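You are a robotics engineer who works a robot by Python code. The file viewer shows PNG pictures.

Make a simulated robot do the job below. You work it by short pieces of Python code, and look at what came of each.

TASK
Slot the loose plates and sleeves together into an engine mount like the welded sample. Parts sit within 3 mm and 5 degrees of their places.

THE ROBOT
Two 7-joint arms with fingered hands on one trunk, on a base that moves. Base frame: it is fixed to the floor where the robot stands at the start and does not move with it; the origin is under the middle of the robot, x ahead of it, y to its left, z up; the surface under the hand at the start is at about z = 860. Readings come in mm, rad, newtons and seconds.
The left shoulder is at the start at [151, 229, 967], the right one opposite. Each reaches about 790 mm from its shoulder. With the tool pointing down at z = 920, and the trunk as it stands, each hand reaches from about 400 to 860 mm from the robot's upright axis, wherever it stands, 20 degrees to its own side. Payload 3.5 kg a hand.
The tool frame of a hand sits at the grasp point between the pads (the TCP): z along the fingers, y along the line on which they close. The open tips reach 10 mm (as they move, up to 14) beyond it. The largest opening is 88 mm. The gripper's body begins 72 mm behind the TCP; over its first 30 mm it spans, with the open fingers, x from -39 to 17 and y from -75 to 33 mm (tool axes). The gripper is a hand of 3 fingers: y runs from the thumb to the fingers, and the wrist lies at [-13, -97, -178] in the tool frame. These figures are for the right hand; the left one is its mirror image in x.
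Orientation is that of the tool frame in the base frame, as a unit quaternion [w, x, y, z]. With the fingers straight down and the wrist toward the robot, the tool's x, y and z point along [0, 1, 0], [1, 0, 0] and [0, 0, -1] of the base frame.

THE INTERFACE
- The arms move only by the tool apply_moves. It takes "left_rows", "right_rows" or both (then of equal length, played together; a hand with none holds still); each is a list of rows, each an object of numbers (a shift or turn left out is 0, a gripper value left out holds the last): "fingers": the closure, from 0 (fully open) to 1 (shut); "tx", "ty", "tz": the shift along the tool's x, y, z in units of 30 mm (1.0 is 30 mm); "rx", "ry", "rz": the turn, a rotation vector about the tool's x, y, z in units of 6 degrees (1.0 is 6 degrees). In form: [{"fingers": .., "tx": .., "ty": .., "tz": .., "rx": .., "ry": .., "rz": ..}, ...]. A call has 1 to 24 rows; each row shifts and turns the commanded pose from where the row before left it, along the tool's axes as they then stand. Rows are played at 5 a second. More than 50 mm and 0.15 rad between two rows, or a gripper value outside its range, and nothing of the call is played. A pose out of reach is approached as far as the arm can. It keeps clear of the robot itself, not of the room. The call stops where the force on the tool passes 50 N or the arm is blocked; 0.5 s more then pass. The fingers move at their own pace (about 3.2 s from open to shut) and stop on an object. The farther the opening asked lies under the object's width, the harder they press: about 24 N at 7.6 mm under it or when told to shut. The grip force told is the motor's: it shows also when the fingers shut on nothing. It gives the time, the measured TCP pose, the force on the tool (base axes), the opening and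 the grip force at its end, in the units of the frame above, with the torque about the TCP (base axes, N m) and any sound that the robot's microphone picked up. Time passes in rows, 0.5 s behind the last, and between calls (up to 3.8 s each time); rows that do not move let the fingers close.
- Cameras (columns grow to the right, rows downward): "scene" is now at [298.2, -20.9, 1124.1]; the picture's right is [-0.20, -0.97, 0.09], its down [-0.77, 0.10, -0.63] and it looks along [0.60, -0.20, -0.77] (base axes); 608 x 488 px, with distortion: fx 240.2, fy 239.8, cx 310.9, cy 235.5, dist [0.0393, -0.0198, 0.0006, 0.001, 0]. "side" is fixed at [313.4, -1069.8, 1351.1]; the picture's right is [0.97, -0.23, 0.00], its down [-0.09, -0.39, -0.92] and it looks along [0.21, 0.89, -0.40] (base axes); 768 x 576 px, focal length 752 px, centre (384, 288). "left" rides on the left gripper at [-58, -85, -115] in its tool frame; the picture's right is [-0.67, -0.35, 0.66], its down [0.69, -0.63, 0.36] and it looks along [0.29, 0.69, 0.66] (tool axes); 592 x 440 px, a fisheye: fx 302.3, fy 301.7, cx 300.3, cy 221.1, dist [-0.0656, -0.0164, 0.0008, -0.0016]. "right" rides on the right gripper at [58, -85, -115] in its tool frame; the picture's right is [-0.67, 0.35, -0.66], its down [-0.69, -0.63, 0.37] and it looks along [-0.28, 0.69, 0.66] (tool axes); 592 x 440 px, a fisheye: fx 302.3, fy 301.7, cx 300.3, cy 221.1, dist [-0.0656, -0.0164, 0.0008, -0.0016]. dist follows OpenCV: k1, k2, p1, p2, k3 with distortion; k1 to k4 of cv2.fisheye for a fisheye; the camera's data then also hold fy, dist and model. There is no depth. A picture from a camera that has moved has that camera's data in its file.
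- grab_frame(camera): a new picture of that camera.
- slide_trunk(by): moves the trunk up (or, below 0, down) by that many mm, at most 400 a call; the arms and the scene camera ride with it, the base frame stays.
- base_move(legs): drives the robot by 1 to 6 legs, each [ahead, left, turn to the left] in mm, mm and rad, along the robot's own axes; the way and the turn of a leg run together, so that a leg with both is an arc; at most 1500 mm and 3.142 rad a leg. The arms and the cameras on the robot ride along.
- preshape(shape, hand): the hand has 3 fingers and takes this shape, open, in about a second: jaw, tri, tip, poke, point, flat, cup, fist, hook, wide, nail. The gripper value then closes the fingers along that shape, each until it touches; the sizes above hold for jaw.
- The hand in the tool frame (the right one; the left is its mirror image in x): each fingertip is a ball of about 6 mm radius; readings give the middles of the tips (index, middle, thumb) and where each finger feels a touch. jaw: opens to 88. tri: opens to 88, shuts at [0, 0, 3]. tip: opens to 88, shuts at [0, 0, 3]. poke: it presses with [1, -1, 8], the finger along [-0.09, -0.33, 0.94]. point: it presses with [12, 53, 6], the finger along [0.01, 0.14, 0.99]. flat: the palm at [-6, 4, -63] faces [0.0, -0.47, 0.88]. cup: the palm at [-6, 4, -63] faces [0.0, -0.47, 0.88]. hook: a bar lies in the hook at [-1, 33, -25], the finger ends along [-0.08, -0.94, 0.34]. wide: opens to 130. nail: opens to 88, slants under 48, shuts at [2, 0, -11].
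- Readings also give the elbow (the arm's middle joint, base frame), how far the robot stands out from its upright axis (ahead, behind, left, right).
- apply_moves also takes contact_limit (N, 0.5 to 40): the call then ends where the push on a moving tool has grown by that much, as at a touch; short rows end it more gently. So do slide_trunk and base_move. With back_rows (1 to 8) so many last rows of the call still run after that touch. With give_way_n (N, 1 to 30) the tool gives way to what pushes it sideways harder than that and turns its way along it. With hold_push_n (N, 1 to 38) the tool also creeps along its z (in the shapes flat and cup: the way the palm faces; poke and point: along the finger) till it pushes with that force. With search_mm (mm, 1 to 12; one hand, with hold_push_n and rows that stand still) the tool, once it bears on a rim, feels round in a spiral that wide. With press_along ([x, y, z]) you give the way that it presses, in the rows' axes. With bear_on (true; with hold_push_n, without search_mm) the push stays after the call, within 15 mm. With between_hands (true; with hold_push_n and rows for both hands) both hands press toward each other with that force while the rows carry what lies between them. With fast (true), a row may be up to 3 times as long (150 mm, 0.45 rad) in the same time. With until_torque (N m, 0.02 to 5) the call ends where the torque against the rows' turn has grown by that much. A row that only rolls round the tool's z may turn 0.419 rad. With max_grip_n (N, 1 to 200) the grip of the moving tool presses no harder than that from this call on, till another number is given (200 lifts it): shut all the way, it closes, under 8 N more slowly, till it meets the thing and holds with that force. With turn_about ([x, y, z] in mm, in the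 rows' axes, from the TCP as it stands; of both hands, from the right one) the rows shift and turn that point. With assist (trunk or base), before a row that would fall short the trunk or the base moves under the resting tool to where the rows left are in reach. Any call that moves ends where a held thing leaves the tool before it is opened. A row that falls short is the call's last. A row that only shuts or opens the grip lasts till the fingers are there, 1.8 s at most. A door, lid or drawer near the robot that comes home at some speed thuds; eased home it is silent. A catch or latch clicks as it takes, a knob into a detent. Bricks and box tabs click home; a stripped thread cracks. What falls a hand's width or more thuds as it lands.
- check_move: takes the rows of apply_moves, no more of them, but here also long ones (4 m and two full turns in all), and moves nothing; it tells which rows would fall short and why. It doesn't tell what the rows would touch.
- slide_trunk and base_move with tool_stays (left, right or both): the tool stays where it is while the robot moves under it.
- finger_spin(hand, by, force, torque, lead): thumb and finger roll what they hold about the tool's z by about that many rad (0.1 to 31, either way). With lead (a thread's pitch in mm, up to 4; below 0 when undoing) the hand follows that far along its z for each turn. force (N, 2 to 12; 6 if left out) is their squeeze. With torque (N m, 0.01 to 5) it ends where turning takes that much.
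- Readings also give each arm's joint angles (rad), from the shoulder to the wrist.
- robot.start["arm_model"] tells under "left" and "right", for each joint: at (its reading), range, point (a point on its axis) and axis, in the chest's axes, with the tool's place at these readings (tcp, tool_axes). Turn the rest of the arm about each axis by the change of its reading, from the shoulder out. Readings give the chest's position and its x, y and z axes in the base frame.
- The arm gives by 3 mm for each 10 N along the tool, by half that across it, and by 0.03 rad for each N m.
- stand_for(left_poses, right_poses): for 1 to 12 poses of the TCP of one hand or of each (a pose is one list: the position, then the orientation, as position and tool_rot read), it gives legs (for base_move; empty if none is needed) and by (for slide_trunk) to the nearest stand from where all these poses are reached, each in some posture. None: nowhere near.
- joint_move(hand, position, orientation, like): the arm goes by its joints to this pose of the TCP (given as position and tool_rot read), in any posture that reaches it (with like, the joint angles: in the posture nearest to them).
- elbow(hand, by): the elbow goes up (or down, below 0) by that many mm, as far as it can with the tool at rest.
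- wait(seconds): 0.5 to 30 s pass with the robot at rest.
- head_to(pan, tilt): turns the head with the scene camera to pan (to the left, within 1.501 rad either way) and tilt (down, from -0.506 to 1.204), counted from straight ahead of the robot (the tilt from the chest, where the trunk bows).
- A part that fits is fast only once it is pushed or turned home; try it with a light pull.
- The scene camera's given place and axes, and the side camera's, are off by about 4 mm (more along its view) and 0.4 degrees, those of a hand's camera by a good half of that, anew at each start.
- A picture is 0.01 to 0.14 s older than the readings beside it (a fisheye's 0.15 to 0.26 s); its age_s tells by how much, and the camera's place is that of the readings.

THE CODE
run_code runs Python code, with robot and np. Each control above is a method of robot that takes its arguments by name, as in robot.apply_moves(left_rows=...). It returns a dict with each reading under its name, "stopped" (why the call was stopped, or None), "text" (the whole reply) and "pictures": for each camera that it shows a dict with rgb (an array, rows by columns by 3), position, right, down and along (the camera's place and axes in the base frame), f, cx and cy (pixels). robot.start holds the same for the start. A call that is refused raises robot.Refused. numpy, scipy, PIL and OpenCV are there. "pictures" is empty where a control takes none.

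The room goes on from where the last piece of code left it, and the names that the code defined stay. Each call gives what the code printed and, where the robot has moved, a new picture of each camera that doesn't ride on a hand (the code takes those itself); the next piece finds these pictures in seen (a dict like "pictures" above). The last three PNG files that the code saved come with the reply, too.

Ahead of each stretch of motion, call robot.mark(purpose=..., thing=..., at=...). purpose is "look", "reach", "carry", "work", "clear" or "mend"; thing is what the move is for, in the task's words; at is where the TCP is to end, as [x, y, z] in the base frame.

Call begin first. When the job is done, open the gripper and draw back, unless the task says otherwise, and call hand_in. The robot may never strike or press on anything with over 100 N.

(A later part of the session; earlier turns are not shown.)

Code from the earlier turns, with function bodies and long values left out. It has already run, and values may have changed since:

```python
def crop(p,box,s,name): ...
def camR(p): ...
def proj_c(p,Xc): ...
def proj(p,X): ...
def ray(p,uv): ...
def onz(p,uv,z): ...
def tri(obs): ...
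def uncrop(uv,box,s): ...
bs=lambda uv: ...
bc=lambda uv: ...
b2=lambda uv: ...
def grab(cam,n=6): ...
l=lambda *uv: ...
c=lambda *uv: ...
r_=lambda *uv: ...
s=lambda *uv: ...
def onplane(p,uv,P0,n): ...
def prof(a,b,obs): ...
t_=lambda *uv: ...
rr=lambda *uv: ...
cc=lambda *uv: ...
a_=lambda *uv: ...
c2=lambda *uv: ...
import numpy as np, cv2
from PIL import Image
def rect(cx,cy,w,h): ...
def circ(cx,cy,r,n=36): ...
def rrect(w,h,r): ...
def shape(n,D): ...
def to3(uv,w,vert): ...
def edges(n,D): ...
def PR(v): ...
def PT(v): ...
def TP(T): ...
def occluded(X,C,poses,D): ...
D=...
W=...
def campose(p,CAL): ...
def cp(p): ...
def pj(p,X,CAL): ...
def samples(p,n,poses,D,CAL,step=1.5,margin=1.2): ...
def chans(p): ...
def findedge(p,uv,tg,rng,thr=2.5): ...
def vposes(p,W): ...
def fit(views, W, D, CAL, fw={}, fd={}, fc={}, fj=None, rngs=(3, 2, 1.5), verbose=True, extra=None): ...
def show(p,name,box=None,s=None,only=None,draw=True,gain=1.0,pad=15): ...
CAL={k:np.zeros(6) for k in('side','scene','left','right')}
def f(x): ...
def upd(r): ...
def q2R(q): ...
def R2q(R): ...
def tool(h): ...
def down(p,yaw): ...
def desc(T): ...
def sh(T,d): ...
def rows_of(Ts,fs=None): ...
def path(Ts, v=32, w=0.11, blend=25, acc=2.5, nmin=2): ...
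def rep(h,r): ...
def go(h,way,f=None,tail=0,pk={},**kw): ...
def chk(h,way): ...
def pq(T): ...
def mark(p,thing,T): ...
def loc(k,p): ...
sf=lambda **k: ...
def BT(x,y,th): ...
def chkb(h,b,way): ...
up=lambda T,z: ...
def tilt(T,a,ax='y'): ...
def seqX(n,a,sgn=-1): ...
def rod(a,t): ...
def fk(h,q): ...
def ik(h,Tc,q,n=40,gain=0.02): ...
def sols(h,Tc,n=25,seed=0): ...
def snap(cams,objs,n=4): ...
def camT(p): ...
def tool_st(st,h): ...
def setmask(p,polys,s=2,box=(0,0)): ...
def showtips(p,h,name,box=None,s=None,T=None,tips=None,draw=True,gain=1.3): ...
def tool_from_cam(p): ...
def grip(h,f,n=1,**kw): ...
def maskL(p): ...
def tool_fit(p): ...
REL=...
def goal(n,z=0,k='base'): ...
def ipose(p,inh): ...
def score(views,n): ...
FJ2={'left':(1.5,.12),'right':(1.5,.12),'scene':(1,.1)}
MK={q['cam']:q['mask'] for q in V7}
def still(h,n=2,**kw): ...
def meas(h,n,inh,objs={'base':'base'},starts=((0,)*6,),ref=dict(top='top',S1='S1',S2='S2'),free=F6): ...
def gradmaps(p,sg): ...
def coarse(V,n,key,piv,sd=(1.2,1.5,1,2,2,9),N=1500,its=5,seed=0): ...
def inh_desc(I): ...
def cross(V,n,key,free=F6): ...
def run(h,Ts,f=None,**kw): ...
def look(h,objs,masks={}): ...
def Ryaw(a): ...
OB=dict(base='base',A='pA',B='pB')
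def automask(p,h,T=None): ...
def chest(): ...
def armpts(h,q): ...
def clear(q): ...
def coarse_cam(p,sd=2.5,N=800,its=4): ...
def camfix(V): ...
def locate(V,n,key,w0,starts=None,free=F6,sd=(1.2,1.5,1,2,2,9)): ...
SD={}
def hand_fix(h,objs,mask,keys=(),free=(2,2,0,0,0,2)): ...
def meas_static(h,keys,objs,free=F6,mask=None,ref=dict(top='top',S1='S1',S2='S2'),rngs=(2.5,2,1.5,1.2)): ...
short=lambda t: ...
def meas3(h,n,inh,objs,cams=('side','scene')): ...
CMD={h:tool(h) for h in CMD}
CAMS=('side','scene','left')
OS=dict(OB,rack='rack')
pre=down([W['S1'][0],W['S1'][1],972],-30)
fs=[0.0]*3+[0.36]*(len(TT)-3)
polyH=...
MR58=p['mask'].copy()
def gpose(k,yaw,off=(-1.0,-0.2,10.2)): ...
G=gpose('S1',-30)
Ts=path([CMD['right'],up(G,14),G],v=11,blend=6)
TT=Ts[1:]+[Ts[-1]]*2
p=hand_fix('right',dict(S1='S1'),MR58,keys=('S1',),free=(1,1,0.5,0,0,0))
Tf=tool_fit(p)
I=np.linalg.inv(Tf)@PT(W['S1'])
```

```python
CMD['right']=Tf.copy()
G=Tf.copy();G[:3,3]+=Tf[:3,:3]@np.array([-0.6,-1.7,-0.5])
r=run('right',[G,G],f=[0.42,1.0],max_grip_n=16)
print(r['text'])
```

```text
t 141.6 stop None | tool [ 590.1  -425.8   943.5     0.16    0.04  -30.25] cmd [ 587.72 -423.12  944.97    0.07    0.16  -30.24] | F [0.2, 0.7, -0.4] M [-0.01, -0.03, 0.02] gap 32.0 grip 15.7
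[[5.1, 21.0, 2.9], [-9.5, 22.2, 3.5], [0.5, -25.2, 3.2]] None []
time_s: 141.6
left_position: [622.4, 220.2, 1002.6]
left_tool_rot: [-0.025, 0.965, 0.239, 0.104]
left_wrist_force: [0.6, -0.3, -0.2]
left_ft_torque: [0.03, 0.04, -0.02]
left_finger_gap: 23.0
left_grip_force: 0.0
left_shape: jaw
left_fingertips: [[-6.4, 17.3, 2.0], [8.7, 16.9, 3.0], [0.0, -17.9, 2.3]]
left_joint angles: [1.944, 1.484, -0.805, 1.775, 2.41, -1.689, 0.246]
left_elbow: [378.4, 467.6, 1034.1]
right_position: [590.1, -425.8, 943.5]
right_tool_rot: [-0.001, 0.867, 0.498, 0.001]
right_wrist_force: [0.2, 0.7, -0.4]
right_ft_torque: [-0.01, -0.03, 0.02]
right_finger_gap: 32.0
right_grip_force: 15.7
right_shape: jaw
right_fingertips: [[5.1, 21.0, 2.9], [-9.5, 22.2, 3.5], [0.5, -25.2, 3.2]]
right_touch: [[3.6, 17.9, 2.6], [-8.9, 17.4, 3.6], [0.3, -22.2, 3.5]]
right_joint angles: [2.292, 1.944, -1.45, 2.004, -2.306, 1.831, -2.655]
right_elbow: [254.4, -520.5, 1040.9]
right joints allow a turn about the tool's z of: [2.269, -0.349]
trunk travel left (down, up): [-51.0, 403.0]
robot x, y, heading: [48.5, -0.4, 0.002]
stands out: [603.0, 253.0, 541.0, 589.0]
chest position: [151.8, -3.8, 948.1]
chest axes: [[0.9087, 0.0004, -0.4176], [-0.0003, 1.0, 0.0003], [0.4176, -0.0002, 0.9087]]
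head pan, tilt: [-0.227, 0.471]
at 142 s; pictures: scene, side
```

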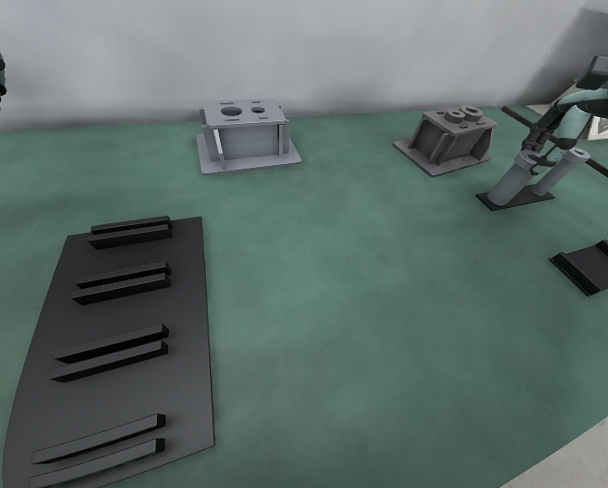

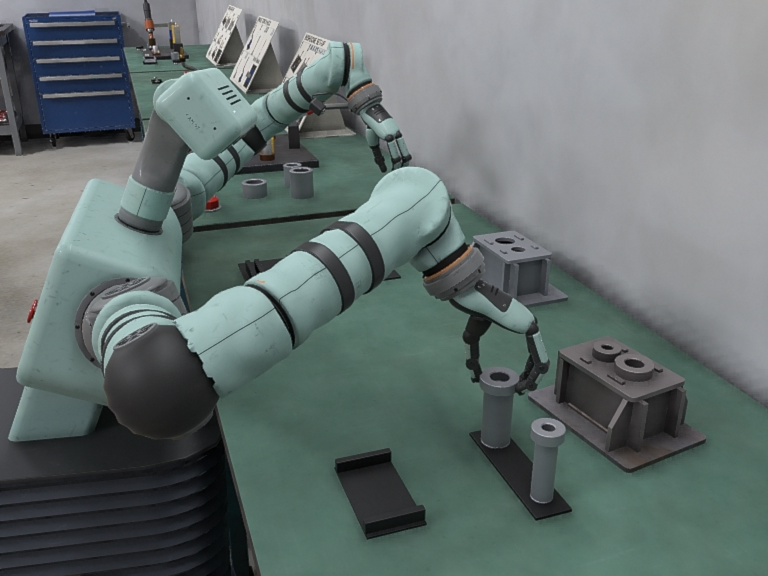

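```python
p,=snap(['right'],dict(S1='S1'))
polyG=[(535,478),(560,440),(600,405),(680,345),(770,312),(860,330),(940,365),(1030,450),(1110,385),(1184,360),(1184,880),(880,880),(905,760),(815,612),(690,690),(640,705),(560,705),(480,675),(478,630),(520,605),(575,595),(612,545),(625,530),(590,540),(565,520),(560,500)]
setmask(p,[polyG]);MR42=p['mask'].copy();MK['right']=MR42
W['S1h']=W['S1'].copy();p['objs']=dict(S1='S1h');camfix([p])
fit([p],W,D,CAL,{'S1h':[3,3,2,2,2,0]},{},{},fj=FJ2,rngs=(3,2,1.5,1.2),verbose=True)
Tf=tool_fit(p);INH=np.linalg.inv(Tf)@PT(W['S1h']);print(desc(Tf),INH[:3,3],INH[:3,2])
showtips(p,'right','a.png',box=np.array([160,180,360,380]),s=5,T=Tf)
im=p['rgb'].astype(float).copy();im[MR42>0]*=0.6;Image.fromarray(im.astype(np.uint8)).resize((1184,880)).save('b.png')
```

```text
| right: S1 209/0.24
S1h [ 586.29 -426.52  933.93    1.02    0.52    0.  ] +- [1.37 1.37 1.22 0.15 0.16]
[ 586.65 -424.62  946.23    0.      0.28  -30.22] [-1.82  0.7  12.3 ] [-0.01  0.01 -1.  ]
at 142 s; pictures: a.png, b.png
```

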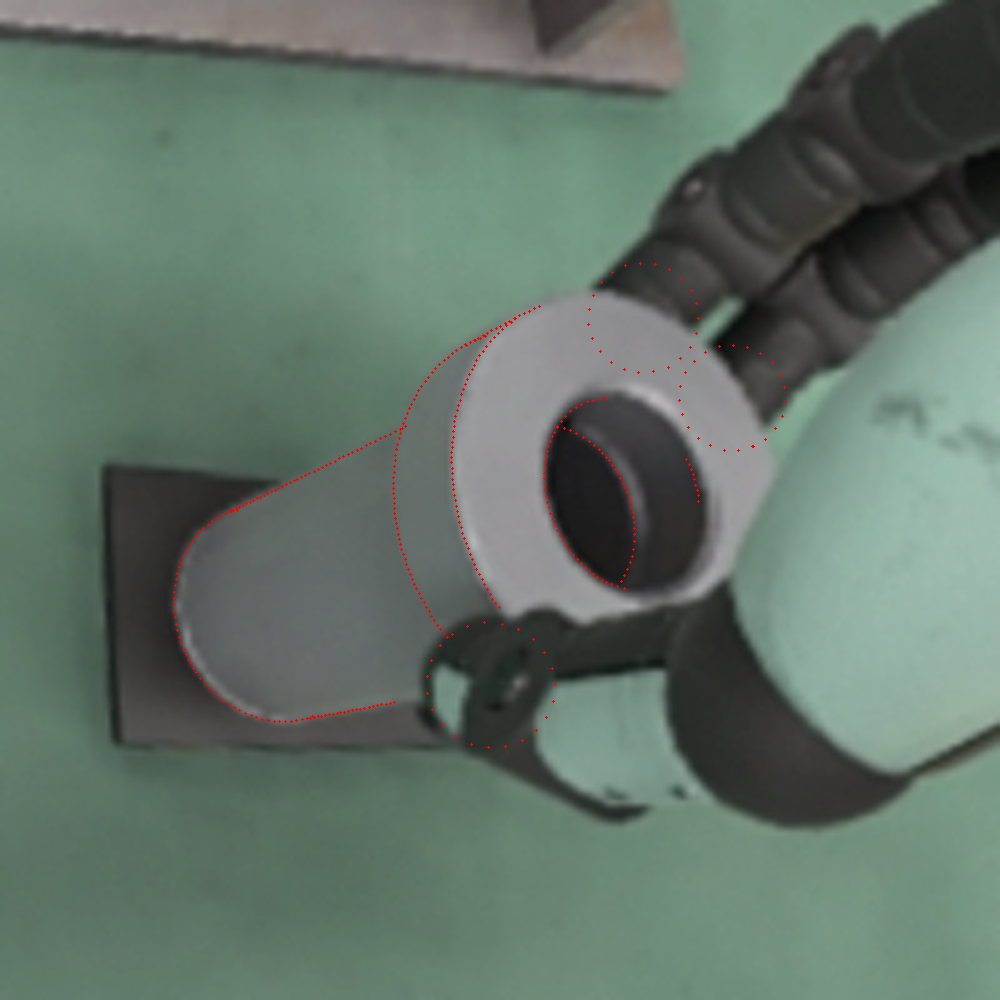

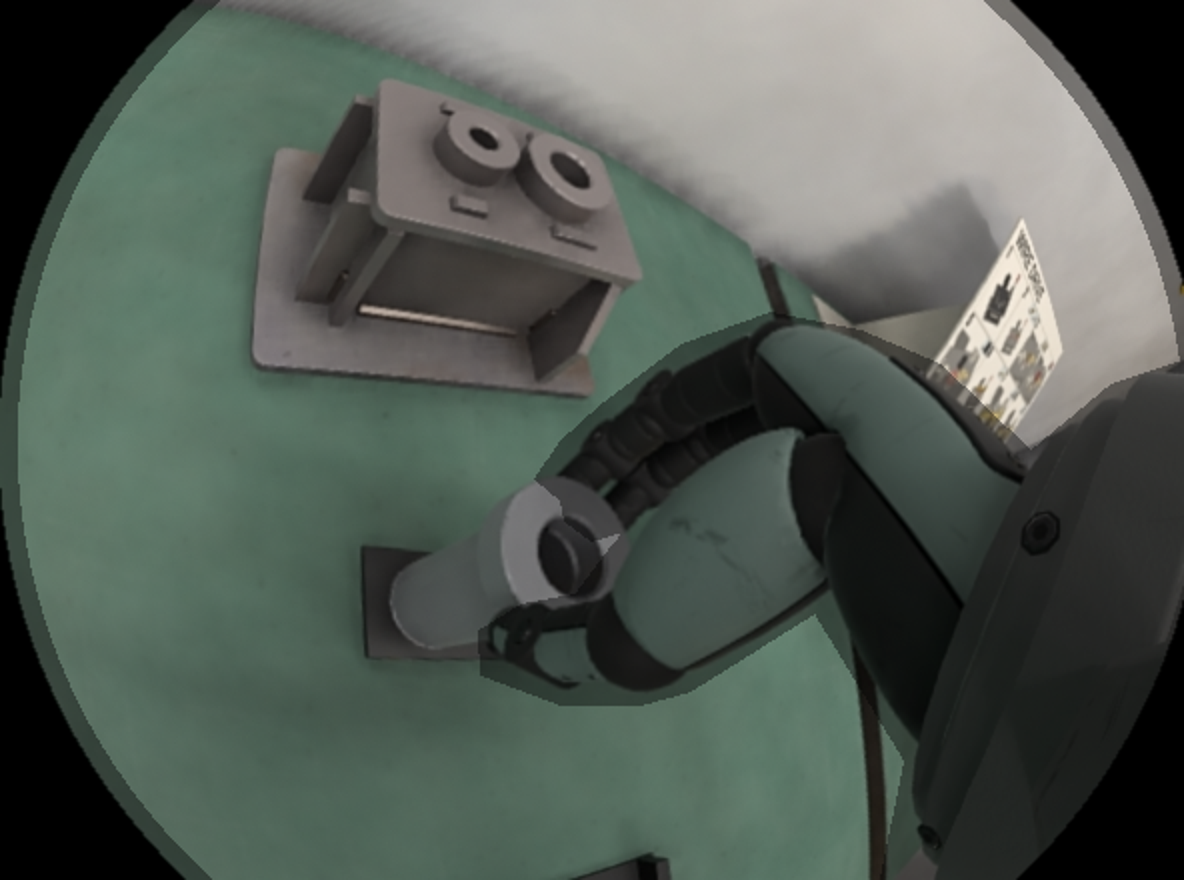

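```python
polyG=[(555,468),(560,440),(600,405),(680,345),(770,312),(860,330),(940,365),(1030,450),(1110,385),(1184,360),(1184,880),(880,880),(905,760),(815,612),(690,690),(640,705),(560,705),(480,675),(478,630),(520,600),(575,594),(606,575),(624,535),(632,526),(622,505),(603,486),(580,473)]
setmask(p,[polyG]);MR42=p['mask'].copy();MK['right']=MR42
W['S1h']=W['S1'].copy();p['dj']=np.zeros(6);camfix([p])
fit([p],W,D,CAL,{'S1h':[3,3,2,2,2,0]},{},{},fj=FJ2,rngs=(3,2,1.5,1.2),verbose=True)
Tf=tool_fit(p);INH=np.linalg.inv(Tf)@PT(W['S1h']);print(desc(Tf),INH[:3,3],INH[:3,2])
show(p,'a.png',box=np.array([180,210,340,350]),s=6,gain=1.3)
```

```text
| right: S1 265/0.24
S1h [ 585.49 -424.87  936.35    0.42    0.07    0.  ] +- [1.37 1.36 1.22 0.14 0.15]
[ 586.83 -425.01  944.85    0.01    0.29  -30.22] [-0.56 -1.19  8.5 ] [-0.01 -0.   -1.  ]
at 142 s; pictures: a.png
```

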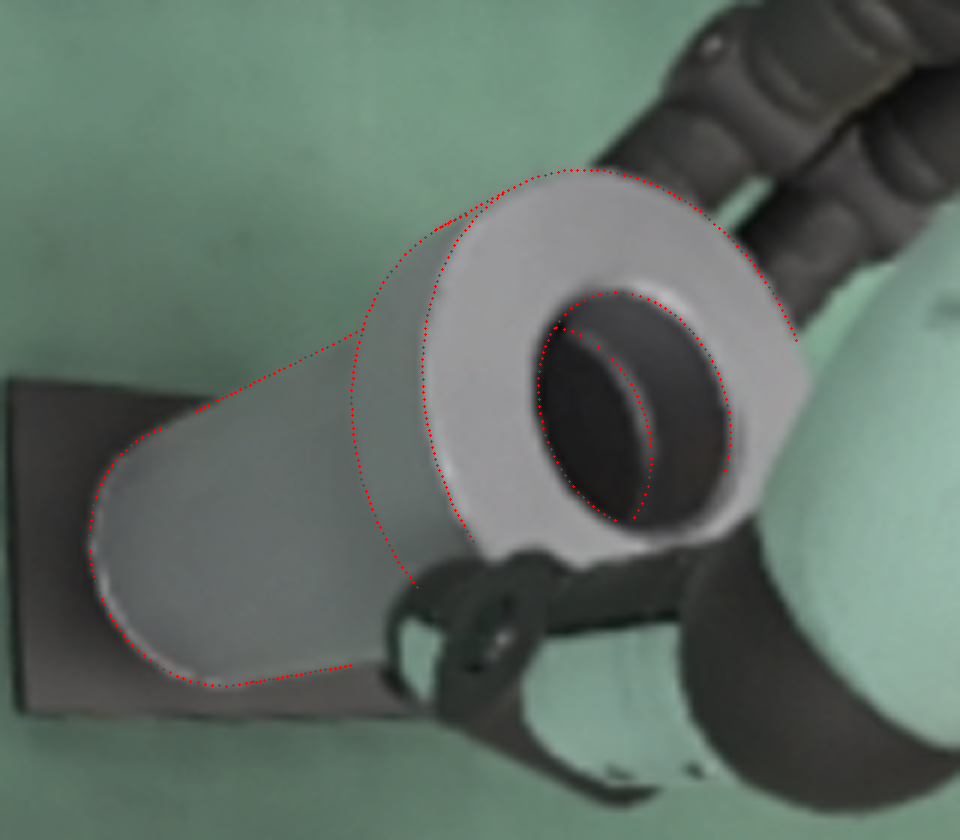

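```python
def tgt(n,z,inh,yaw,d=(0,0,0)):
    g=goal(n,z);g[:3,3]+=np.array(d,float)
    T=g@np.linalg.inv(inh)
    for _ in range(3):
        a=yaw-desc(T)[5];g=g@PT(np.array([0,0,0,0,0,a],float));T=g@np.linalg.inv(inh)
    return T
INH[:3,3]=[-1.2,-1.5,9.2]
CMD['right']=tool('right');CMD['right'][:3,3]=(CMD['right'][:3,3]+Tf[:3,3])/2
T0=CMD['right'].copy()
H=tgt('S1',86,INH,-22);print(desc(H))
way=[up(T0,85),up(H,4),H]
chk('right',way)
Ts=path([T0]+way,v=32,blend=35,acc=3)
print(len(Ts))
for t in Ts:print(desc(t))
```

```text
[ 763.14    3.56 1027.19   -0.32    0.02  -22.  ]
every row is in reach
right fingertips at the last pose, as now bent (base frame): [[784.0, 1.0, 1022.0], [779.0, -13.0, 1022.0], [739.0, 14.0, 1022.0]]
21
[ 588.47 -425.41  944.17    0.16    0.04  -30.25]
[ 588.47 -425.41  951.42    0.16    0.04  -30.25]
[ 588.47 -425.41  969.02    0.16    0.04  -30.25]
[ 588.52 -425.28  996.97    0.16    0.04  -30.25]
[ 593.38 -413.34 1023.81    0.14    0.04  -30.02]
[ 604.71 -385.51 1029.36    0.11    0.04  -29.49]
[ 616.42 -356.75 1029.5     0.08    0.03  -28.93]
[ 628.14 -327.99 1029.63    0.05    0.03  -28.38]
[ 639.85 -299.22 1029.77    0.02    0.03  -27.83]
[ 651.56 -270.46 1029.9    -0.02    0.03  -27.27]
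[ 663.27 -241.7  1030.04   -0.05    0.02  -26.72]
[ 674.98 -212.94 1030.17   -0.08    0.02  -26.17]
[ 686.7  -184.17 1030.31   -0.11    0.02  -25.61]
[ 698.41 -155.41 1030.44   -0.14    0.02  -25.06]
[ 710.12 -126.65 1030.58   -0.18    0.02  -24.51]
[ 721.83  -97.89 1030.71   -0.21    0.02  -23.95]
[ 733.54  -69.12 1030.85   -0.24    0.02  -23.4 ]
[ 745.26  -40.36 1030.98   -0.27    0.02  -22.85]
[ 755.41  -15.43 1030.99   -0.3     0.02  -22.37]
[ 761.65   -0.11 1030.28   -0.32    0.02  -22.07]
[ 763.14    3.56 1027.19   -0.32    0.02  -22.  ]
at 142 s; pictures: scene, side
```

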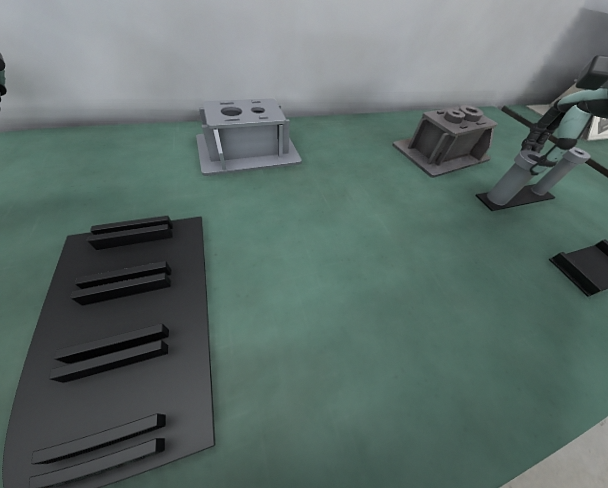

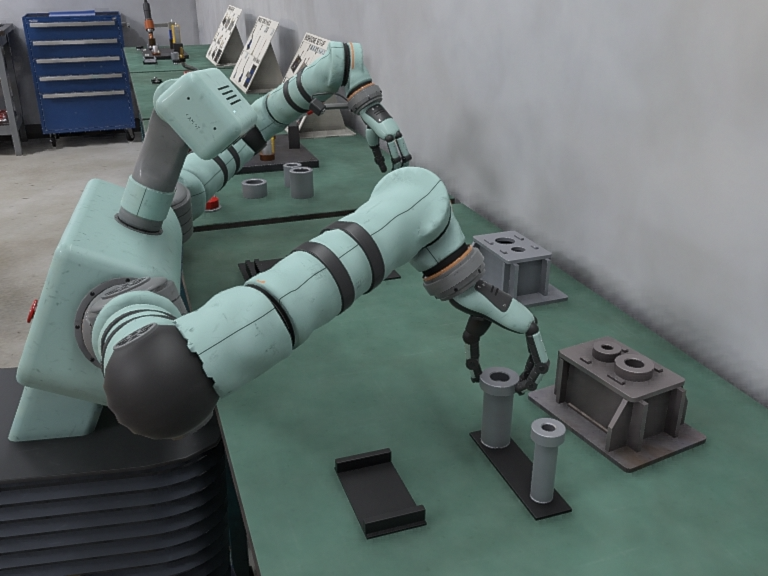

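```python
mark('carry','large sleeve',tgt('S1',0,INH,-22))
r=run('right',Ts[1:]+[Ts[-1]]*3)
SD['S1']=SD['S2']=(1.5,1.5,1,3,3,0.01)
def sl_err(n,key):
    E=np.linalg.inv(goal(n))@PT(W[key]);b=E@np.array([0,0,-D['SL'],1]);ax=E[:3,2]
    Et=np.linalg.inv(PT(W['pT']))@PT(W[key]);bt=Et@np.array([0,0,-D['SL'],1])-np.array([0,REL[n][1],6,0])
    return f"collar {np.round(E[:3,3],2)} bottom {np.round(b[:3],2)} (vs top hole {np.round(bt[:3],2)}) lean {np.round(np.degrees(ax[:2]),2)}"
if r['stopped'] is None:
    V,INH2,key=meas3('right','S1',INH,OS,cams=CAMS)
    print(sl_err('S1',key),INH2[:3,3],INH2[:3,2])
    show(V[0],'a.png',box=np.array([100,210,340,400]),s=5,gain=1.3)
    show(V[3],'b.png',only=['S1','top'],gain=1.3)
    show(V[1],'c.png',only=['S1','top'],gain=1.3)
```

```text
t 146.5 stop None | tool [ 764.      7.2  1024.4    -0.7     0.19  -22.18] cmd [ 763.14    3.56 1027.19   -0.32    0.02  -22.  ] | F [0.0, -0.3, -4.4] M [-0.02, -0.01, -0.01] gap 31.2 grip 16.1
[[5.1, 21.0, 2.9], [-9.0, 20.9, 4.4], [0.2, -26.0, 2.6]] [0.06, 0.01, -3.47] []
S1_41 [ 760.85    6.54 1015.52    0.5     0.2     8.14] score [0.59 0.77 0.84 0.68] ref [0.8, 0.66, 0.47, 0.7, 0.36, 0.59, 0.0] tool fit [ 761.91    6.54 1025.1    -0.59    0.22  -22.08]
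INH [-0.94 -0.3  -9.59  0.9  -0.29 30.22] | err [ 0.1   3.61 83.52  0.5   0.2  -0.15]
collar [ 0.1   3.61 83.52] bottom [-0.14  4.22 13.8 ] (vs top hole [-0.07  4.36 13.88]) lean [ 0.2 -0.5] [-0.3  -0.94  9.59] [-0.02  0.   -1.  ]
at 146 s; pictures: scene, side, a.png, b.png, c.png
```

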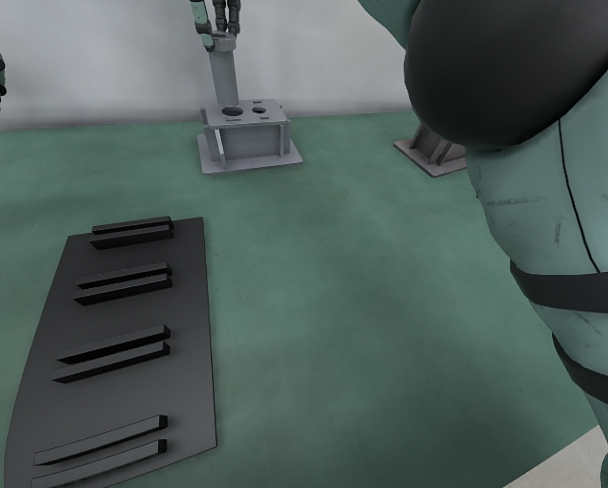

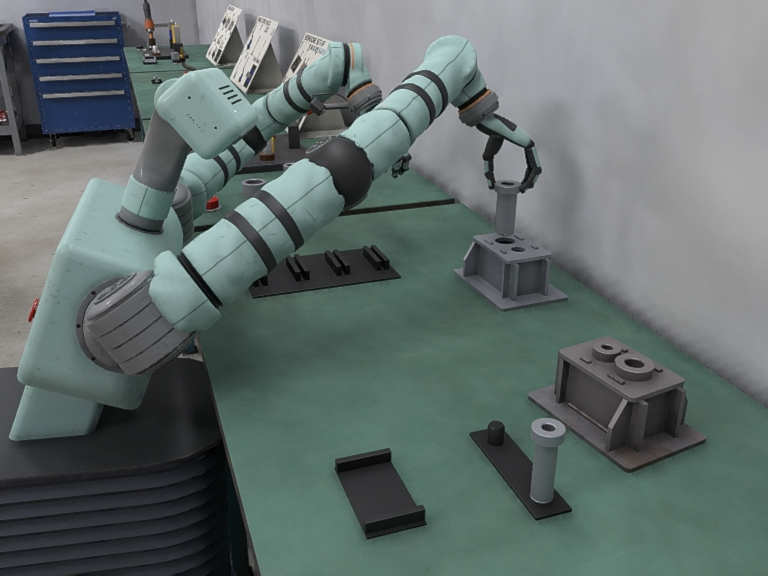

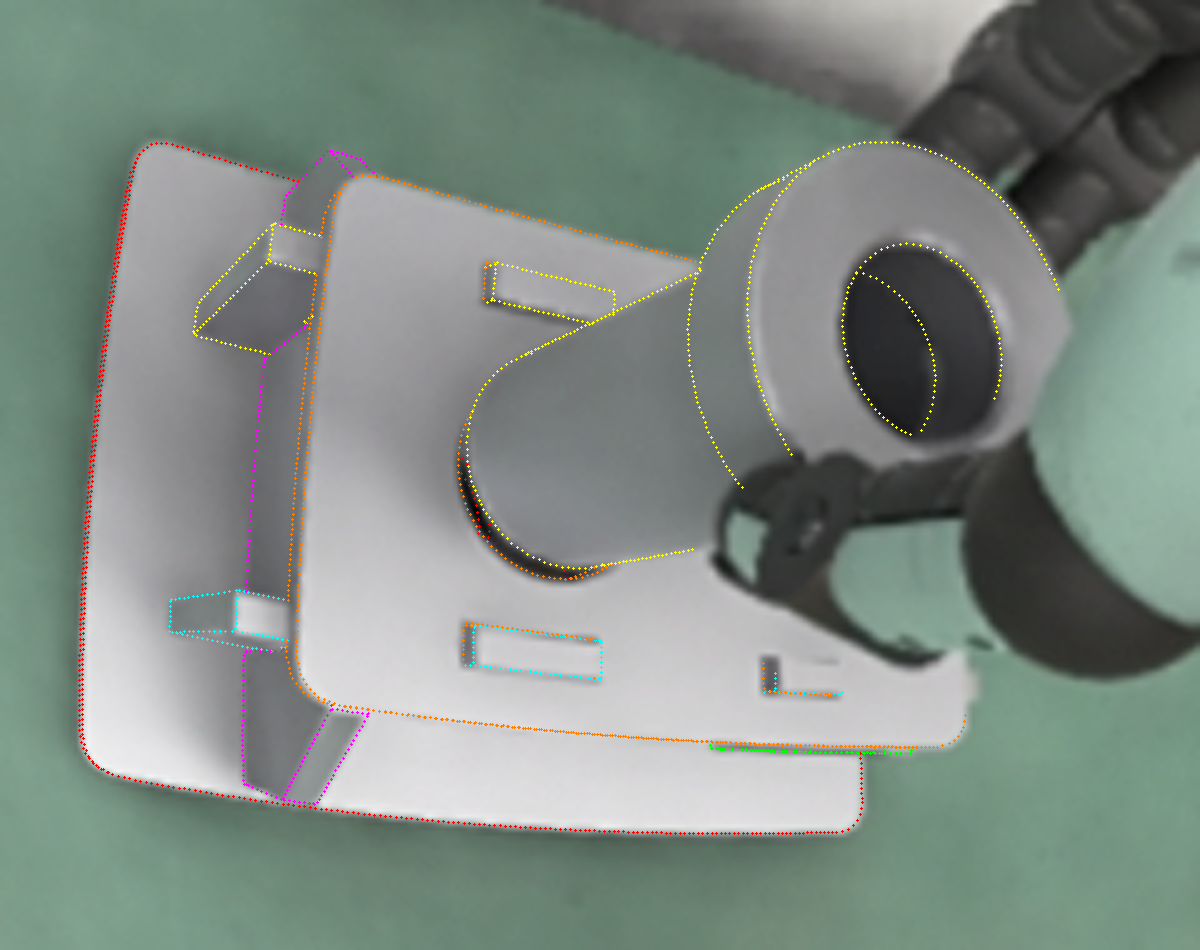

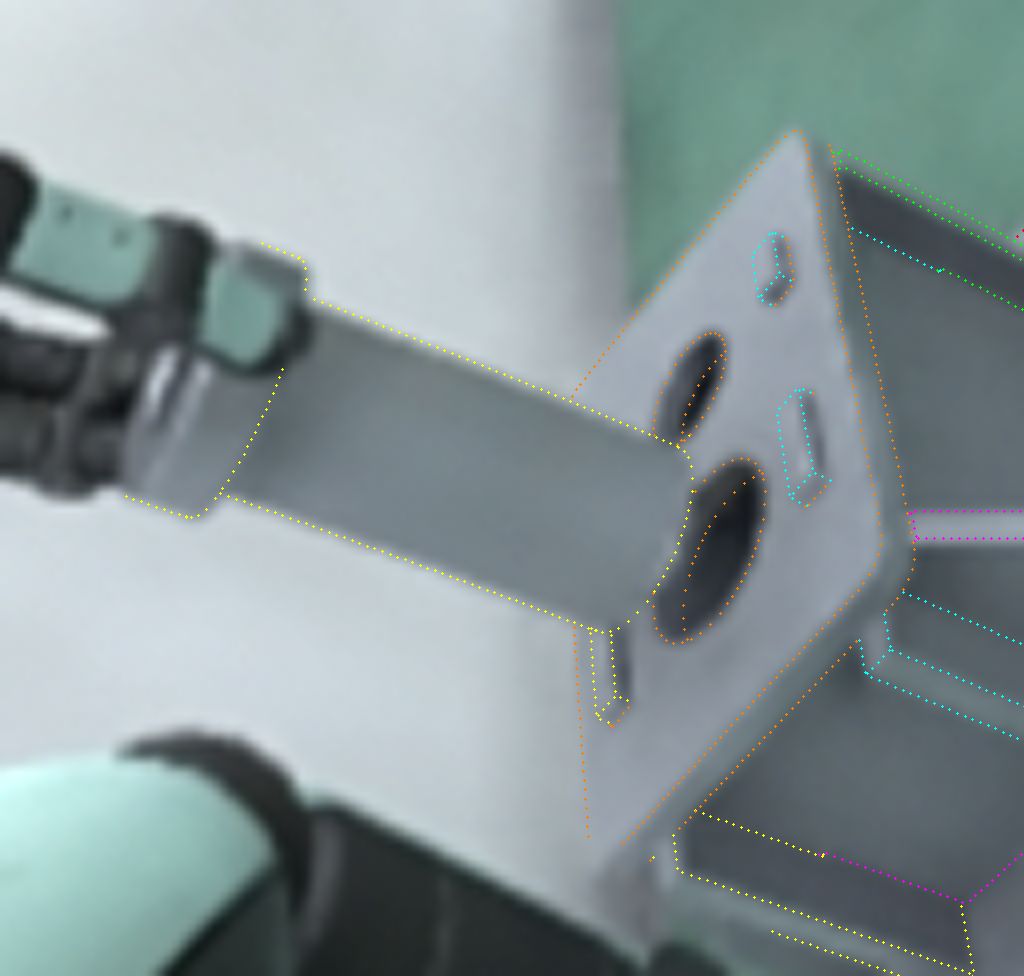

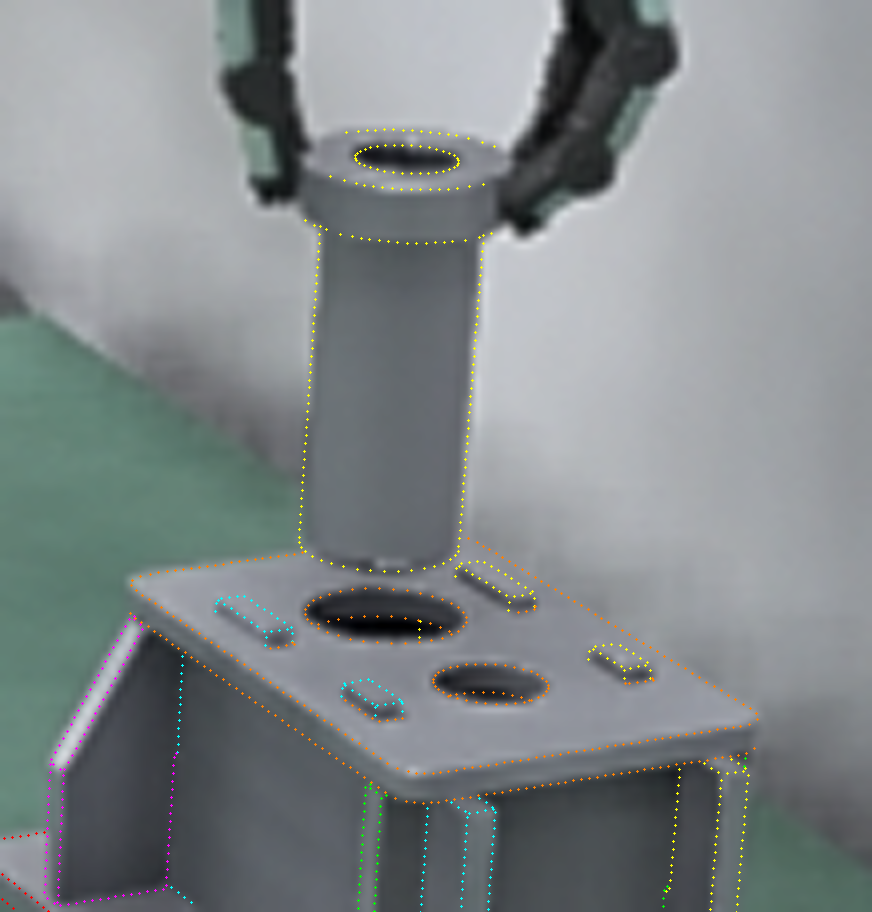

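```python
INH=INH2.copy();CMD['right']=tool_fit(V[0]);T0=CMD['right'].copy()
G=tgt('S1',72.5,INH,-22,d=(0,0.2,0))
Ts=path([T0,G],v=4.5);print(len(Ts))
r=run('right',Ts[1:]+[Ts[-1]]*2,contact_limit=5)
V,INH2,key=meas3('right','S1',INH,OB,cams=CAMS)
print(sl_err('S1',key),INH2[:3,3],INH2[:3,2])
cross(V,'S1',key,[5,5,5,3,3,0])
show(V[0],'a.png',box=np.array([100,210,340,400]),s=5,gain=1.3)
show(V[3],'b.png',only=['S1','top'],gain=1.3)
```

```text
6
t 148.8 stop None | tool [ 761.7     0.6  1015.4    -0.76   -0.31  -22.17] cmd [ 762.29    3.24 1014.09   -0.92   -0.2   -22.  ] | F [1.3, 0.9, -3.7] M [0.02, 0.02, 0.03] gap 31.7 grip 16.5
[[5.1, 21.0, 2.9], [-9.1, 21.8, 2.7], [-0.5, -25.6, 1.3]] [-0.01, 0.0, -3.15] []
S1_42 [ 759.25   -0.26 1006.22   -1.87    0.57    8.14] score [0.53 0.74 0.79 0.69] ref [0.84, 0.68, 0.53, 0.71, 0.68, 0.6] tool fit [ 760.68    0.38 1015.44   -0.6    -0.27  -22.07]
INH [-1.13 -1.04 -9.22 -1.22  0.5  30.23] | err [-2.47 -2.89 74.22 -1.87  0.57 -0.15]
collar [-2.47 -2.89 74.22] bottom [-3.18 -5.17  4.54] (vs top hole [-3.06 -5.03  4.61]) lean [0.58 1.87] [-1.04 -1.13  9.22] [ 0.02 -0.   -1.  ]
[0] [-2.66 -2.79 74.86 -2.09  0.45 -0.15]
[1, 2, 3] [-2.56 -2.76 73.97 -1.65  0.37 -0.15]
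at 149 s; pictures: scene, side, a.png, b.png
```

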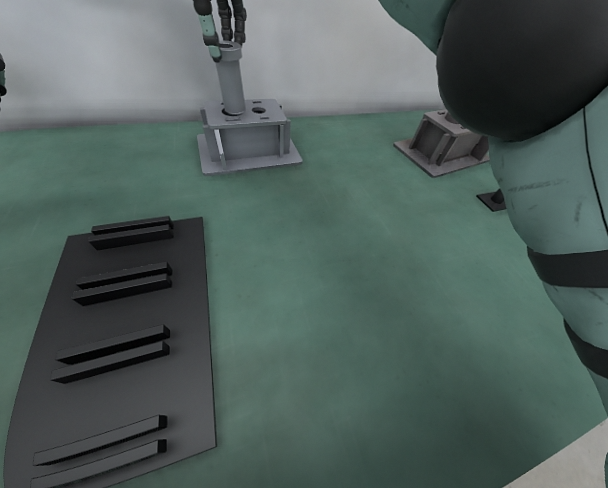

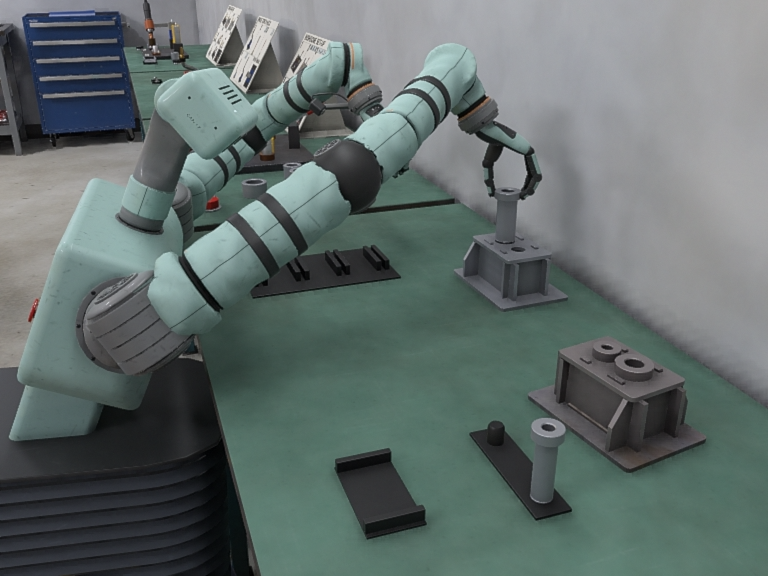

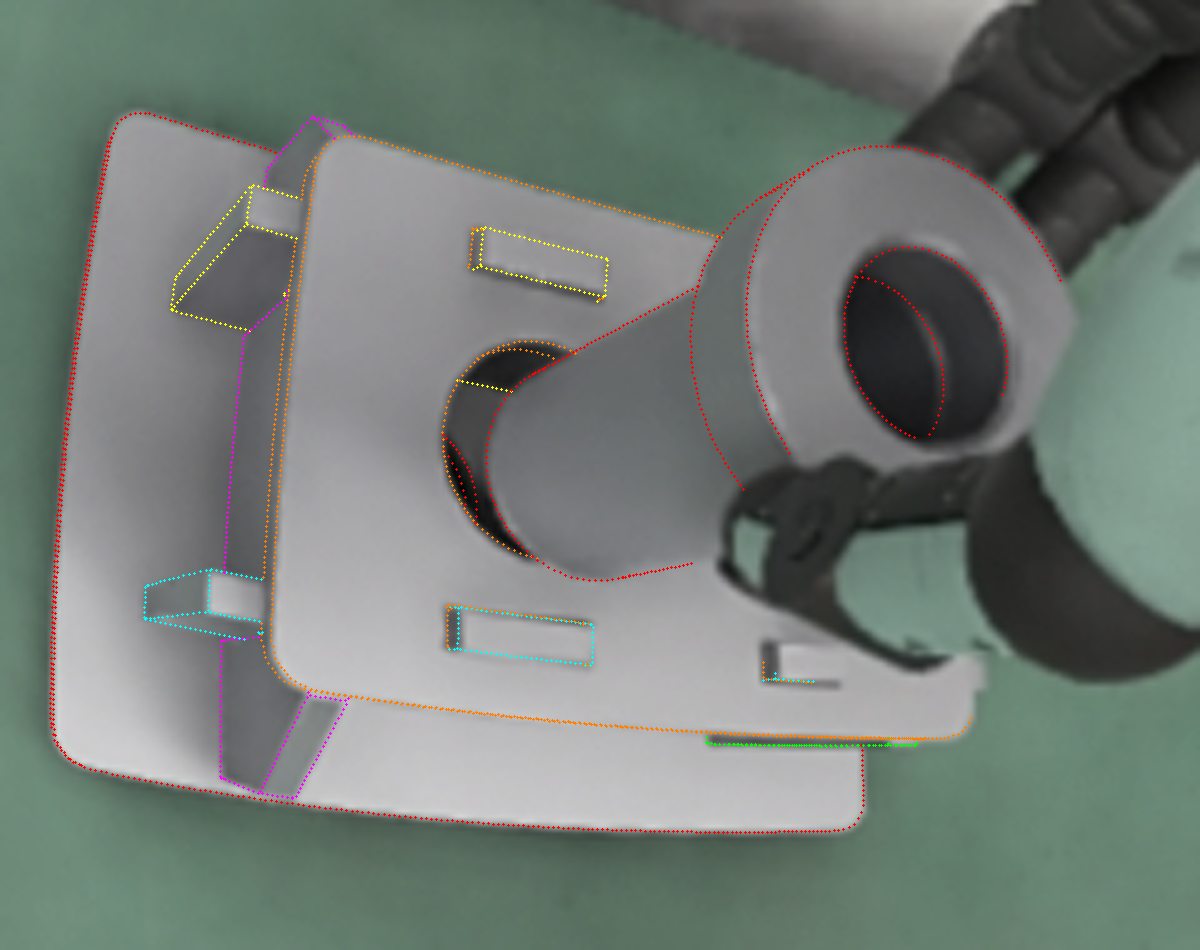

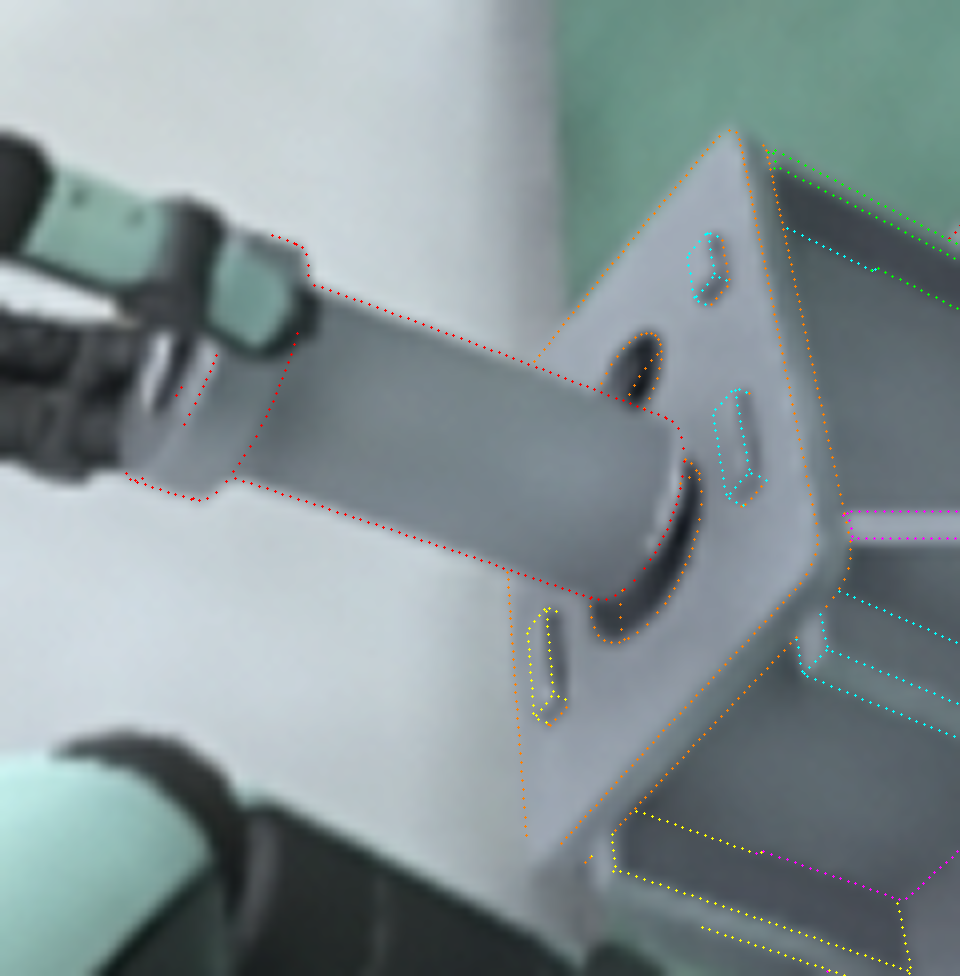

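```python
for i in range(2):
    V,INH2,key=meas3('right','S1',INH2,OB,cams=CAMS)
    print(sl_err('S1',key),INH2[:3,3],INH2[:3,2],V[0].get('age_s'))
```

```text
S1_43 [ 759.24   -0.27 1006.22   -1.85    0.56    8.14] score [0.55 0.74 0.79 0.7 ] ref [0.84, 0.69, 0.53, 0.72, 0.68, 0.6] tool fit [ 760.67    0.37 1015.45   -0.59   -0.27  -22.08]
INH [-1.13 -1.04 -9.24 -1.2   0.49 30.23] | err [-2.48 -2.9  74.22 -1.85  0.56 -0.14]
collar [-2.48 -2.9  74.22] bottom [-3.17 -5.16  4.53] (vs top hole [-3.05 -5.02  4.6 ]) lean [0.56 1.85] [-1.04 -1.13  9.24] [ 0.02 -0.   -1.  ] 0.194
S1_44 [ 759.22   -0.27 1006.24   -1.86    0.55    8.15] score [0.55 0.74 0.79 0.69] ref [0.84, 0.69, 0.53, 0.72, 0.67, 0.6] tool fit [ 760.67    0.37 1015.44   -0.59   -0.27  -22.07]
INH [-1.14 -1.04 -9.2  -1.21  0.49 30.23] | err [-2.5  -2.9  74.24 -1.86  0.55 -0.14]
collar [-2.5  -2.9  74.24] bottom [-3.17 -5.16  4.55] (vs top hole [-3.06 -5.03  4.62]) lean [0.56 1.86] [-1.04 -1.14  9.2 ] [ 0.02 -0.   -1.  ] 0.194
at 149 s; pictures: none, as the robot has not moved
```

```python
INH=INH2.copy();CMD['right']=tool_fit(V[0]);T0=CMD['right'].copy()
G=tgt('S1',72.0,INH,-22,d=(-0.1,-0.1,0));print(desc(G))
Ts=path([T0,G],v=2.5);print(len(Ts))
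r=run('right',Ts[1:]+[Ts[-1]]*2,contact_limit=5)
V,INH2,key=meas3('right','S1',INH,OB,cams=CAMS)
print(sl_err('S1',key),INH2[:3,3],INH2[:3,2])
cross(V,'S1',key,[5,5,5,3,3,0])
show(V[0],'a.png',box=np.array([100,210,340,400]),s=5,gain=1.3)
```

```text
[ 762.57    3.19 1013.22    1.29    0.19  -22.  ]
5
t 150.2 stop None | tool [ 764.7     3.4  1012.1     0.86    0.25  -21.76] cmd [ 762.57    3.19 1013.22    1.29    0.19  -22.  ] | F [-0.2, 0.0, -3.2] M [0.0, -0.01, -0.01] gap 31.7 grip 15.8
[[5.1, 21.0, 2.9], [-9.1, 21.8, 2.7], [-0.5, -25.6, 1.3]] [-0.02, 0.14, -3.59] []
S1_45 [ 760.36    3.47 1003.35   -0.07    0.14    8.55] score [0.47 0.72 0.79 0.66] ref [0.84, 0.71, 0.56, 0.74, 0.69, 0.58] tool fit [ 761.76    3.73 1012.49    0.96    0.29  -21.71]
INH [-1.16 -0.91 -9.13 -1.04  0.37 30.26] | err [-0.84  0.64 71.35 -0.07  0.14  0.26]
collar [-0.84  0.64 71.35] bottom [-1.01  0.56  1.62] (vs top hole [-0.94  0.71  1.7 ]) lean [0.14 0.07] [-0.91 -1.16  9.13] [ 0.02 -0.   -1.  ]
[0] [-1.43  1.48 72.57  0.2   0.07  0.26]
[1, 2, 3] [-0.92  0.64 71.32 -0.17 -0.19  0.26]
at 150 s; pictures: scene, side, a.png
```

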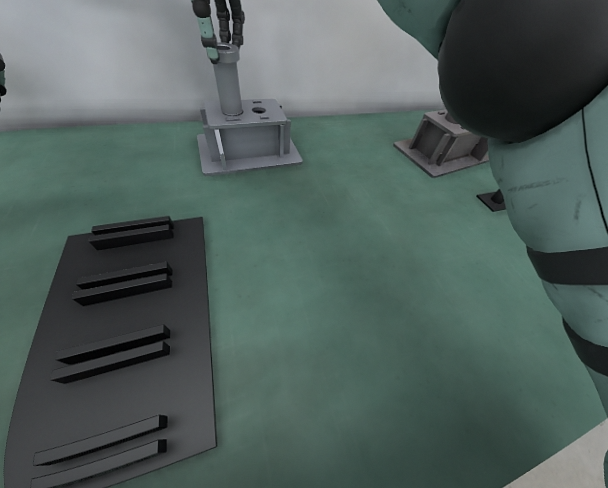

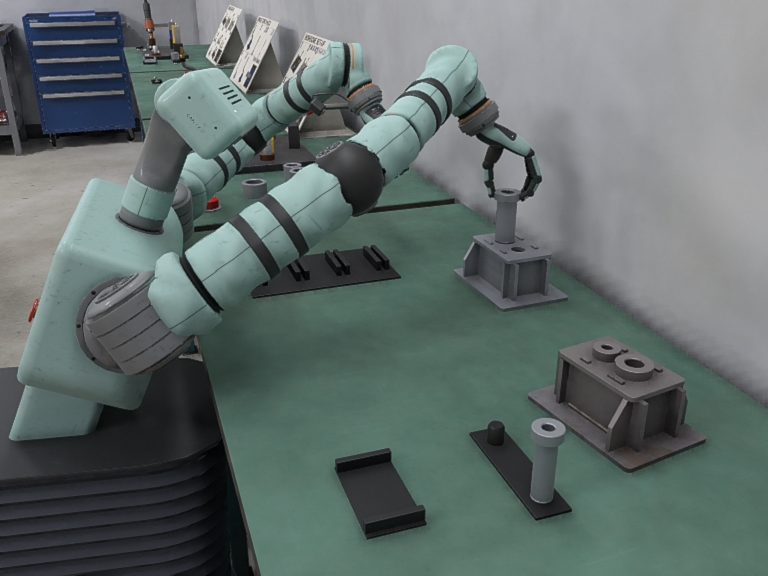

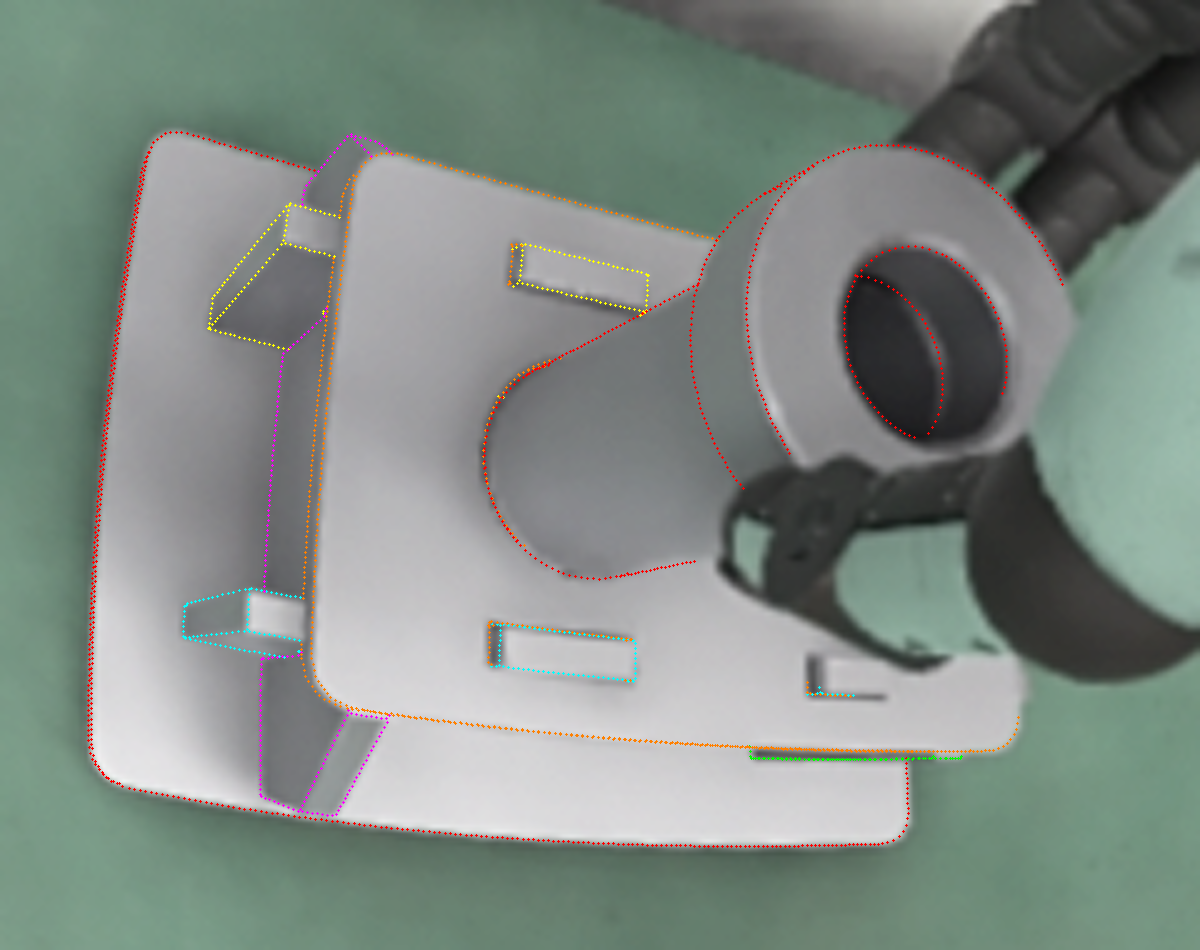

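```python
INH=INH2.copy();CMD['right']=tool_fit(V[0]);T0=CMD['right'].copy()
yw=desc(T0)[5]
Ts=[tgt('S1',z,INH,yw,d=(-0.1,-0.05,0)) for z in (70.8,69.8,68.6,67.2,65.5,63,60,60)]
r=run('right',Ts,contact_limit=5)
V,INH2,key=meas3('right','S1',INH,OB,cams=CAMS)
print(sl_err('S1',key),INH2[:3,3],INH2[:3,2])
show(V[0],'a.png',box=np.array([100,210,340,400]),s=5,gain=1.3)
```

```text
t 152.1 stop None | tool [ 764.8     2.2  1000.6     0.86    0.25  -21.76] cmd [ 762.55    3.15 1001.14    1.08    0.2   -21.71] | F [0.2, 0.5, -4.6] M [-0.02, -0.02, 0.03] gap 31.7 grip 16.2
[[5.1, 21.0, 2.9], [-9.1, 21.8, 2.7], [-0.5, -25.6, 1.3]] None []
S1_46 [761.89   2.35 991.55  -0.14  -0.18   8.55] score [0.52 0.77 0.81 0.71] ref [0.83, 0.63, 0.54, 0.64, 0.64, 0.57] tool fit [ 763.38    2.62 1000.56    0.91    0.37  -21.74]
INH [-1.23 -0.95 -9.   -1.12 -0.04 30.29] | err [ 0.52 -0.69 59.55 -0.14 -0.18  0.26]
collar [ 0.52 -0.69 59.55] bottom [  0.74  -0.87 -10.18] (vs top hole [  0.79  -0.67 -10.11]) lean [-0.18  0.14] [-0.95 -1.23  9.  ] [ 0.02 -0.01 -1.  ]
at 152 s; pictures: scene, side, a.png
```

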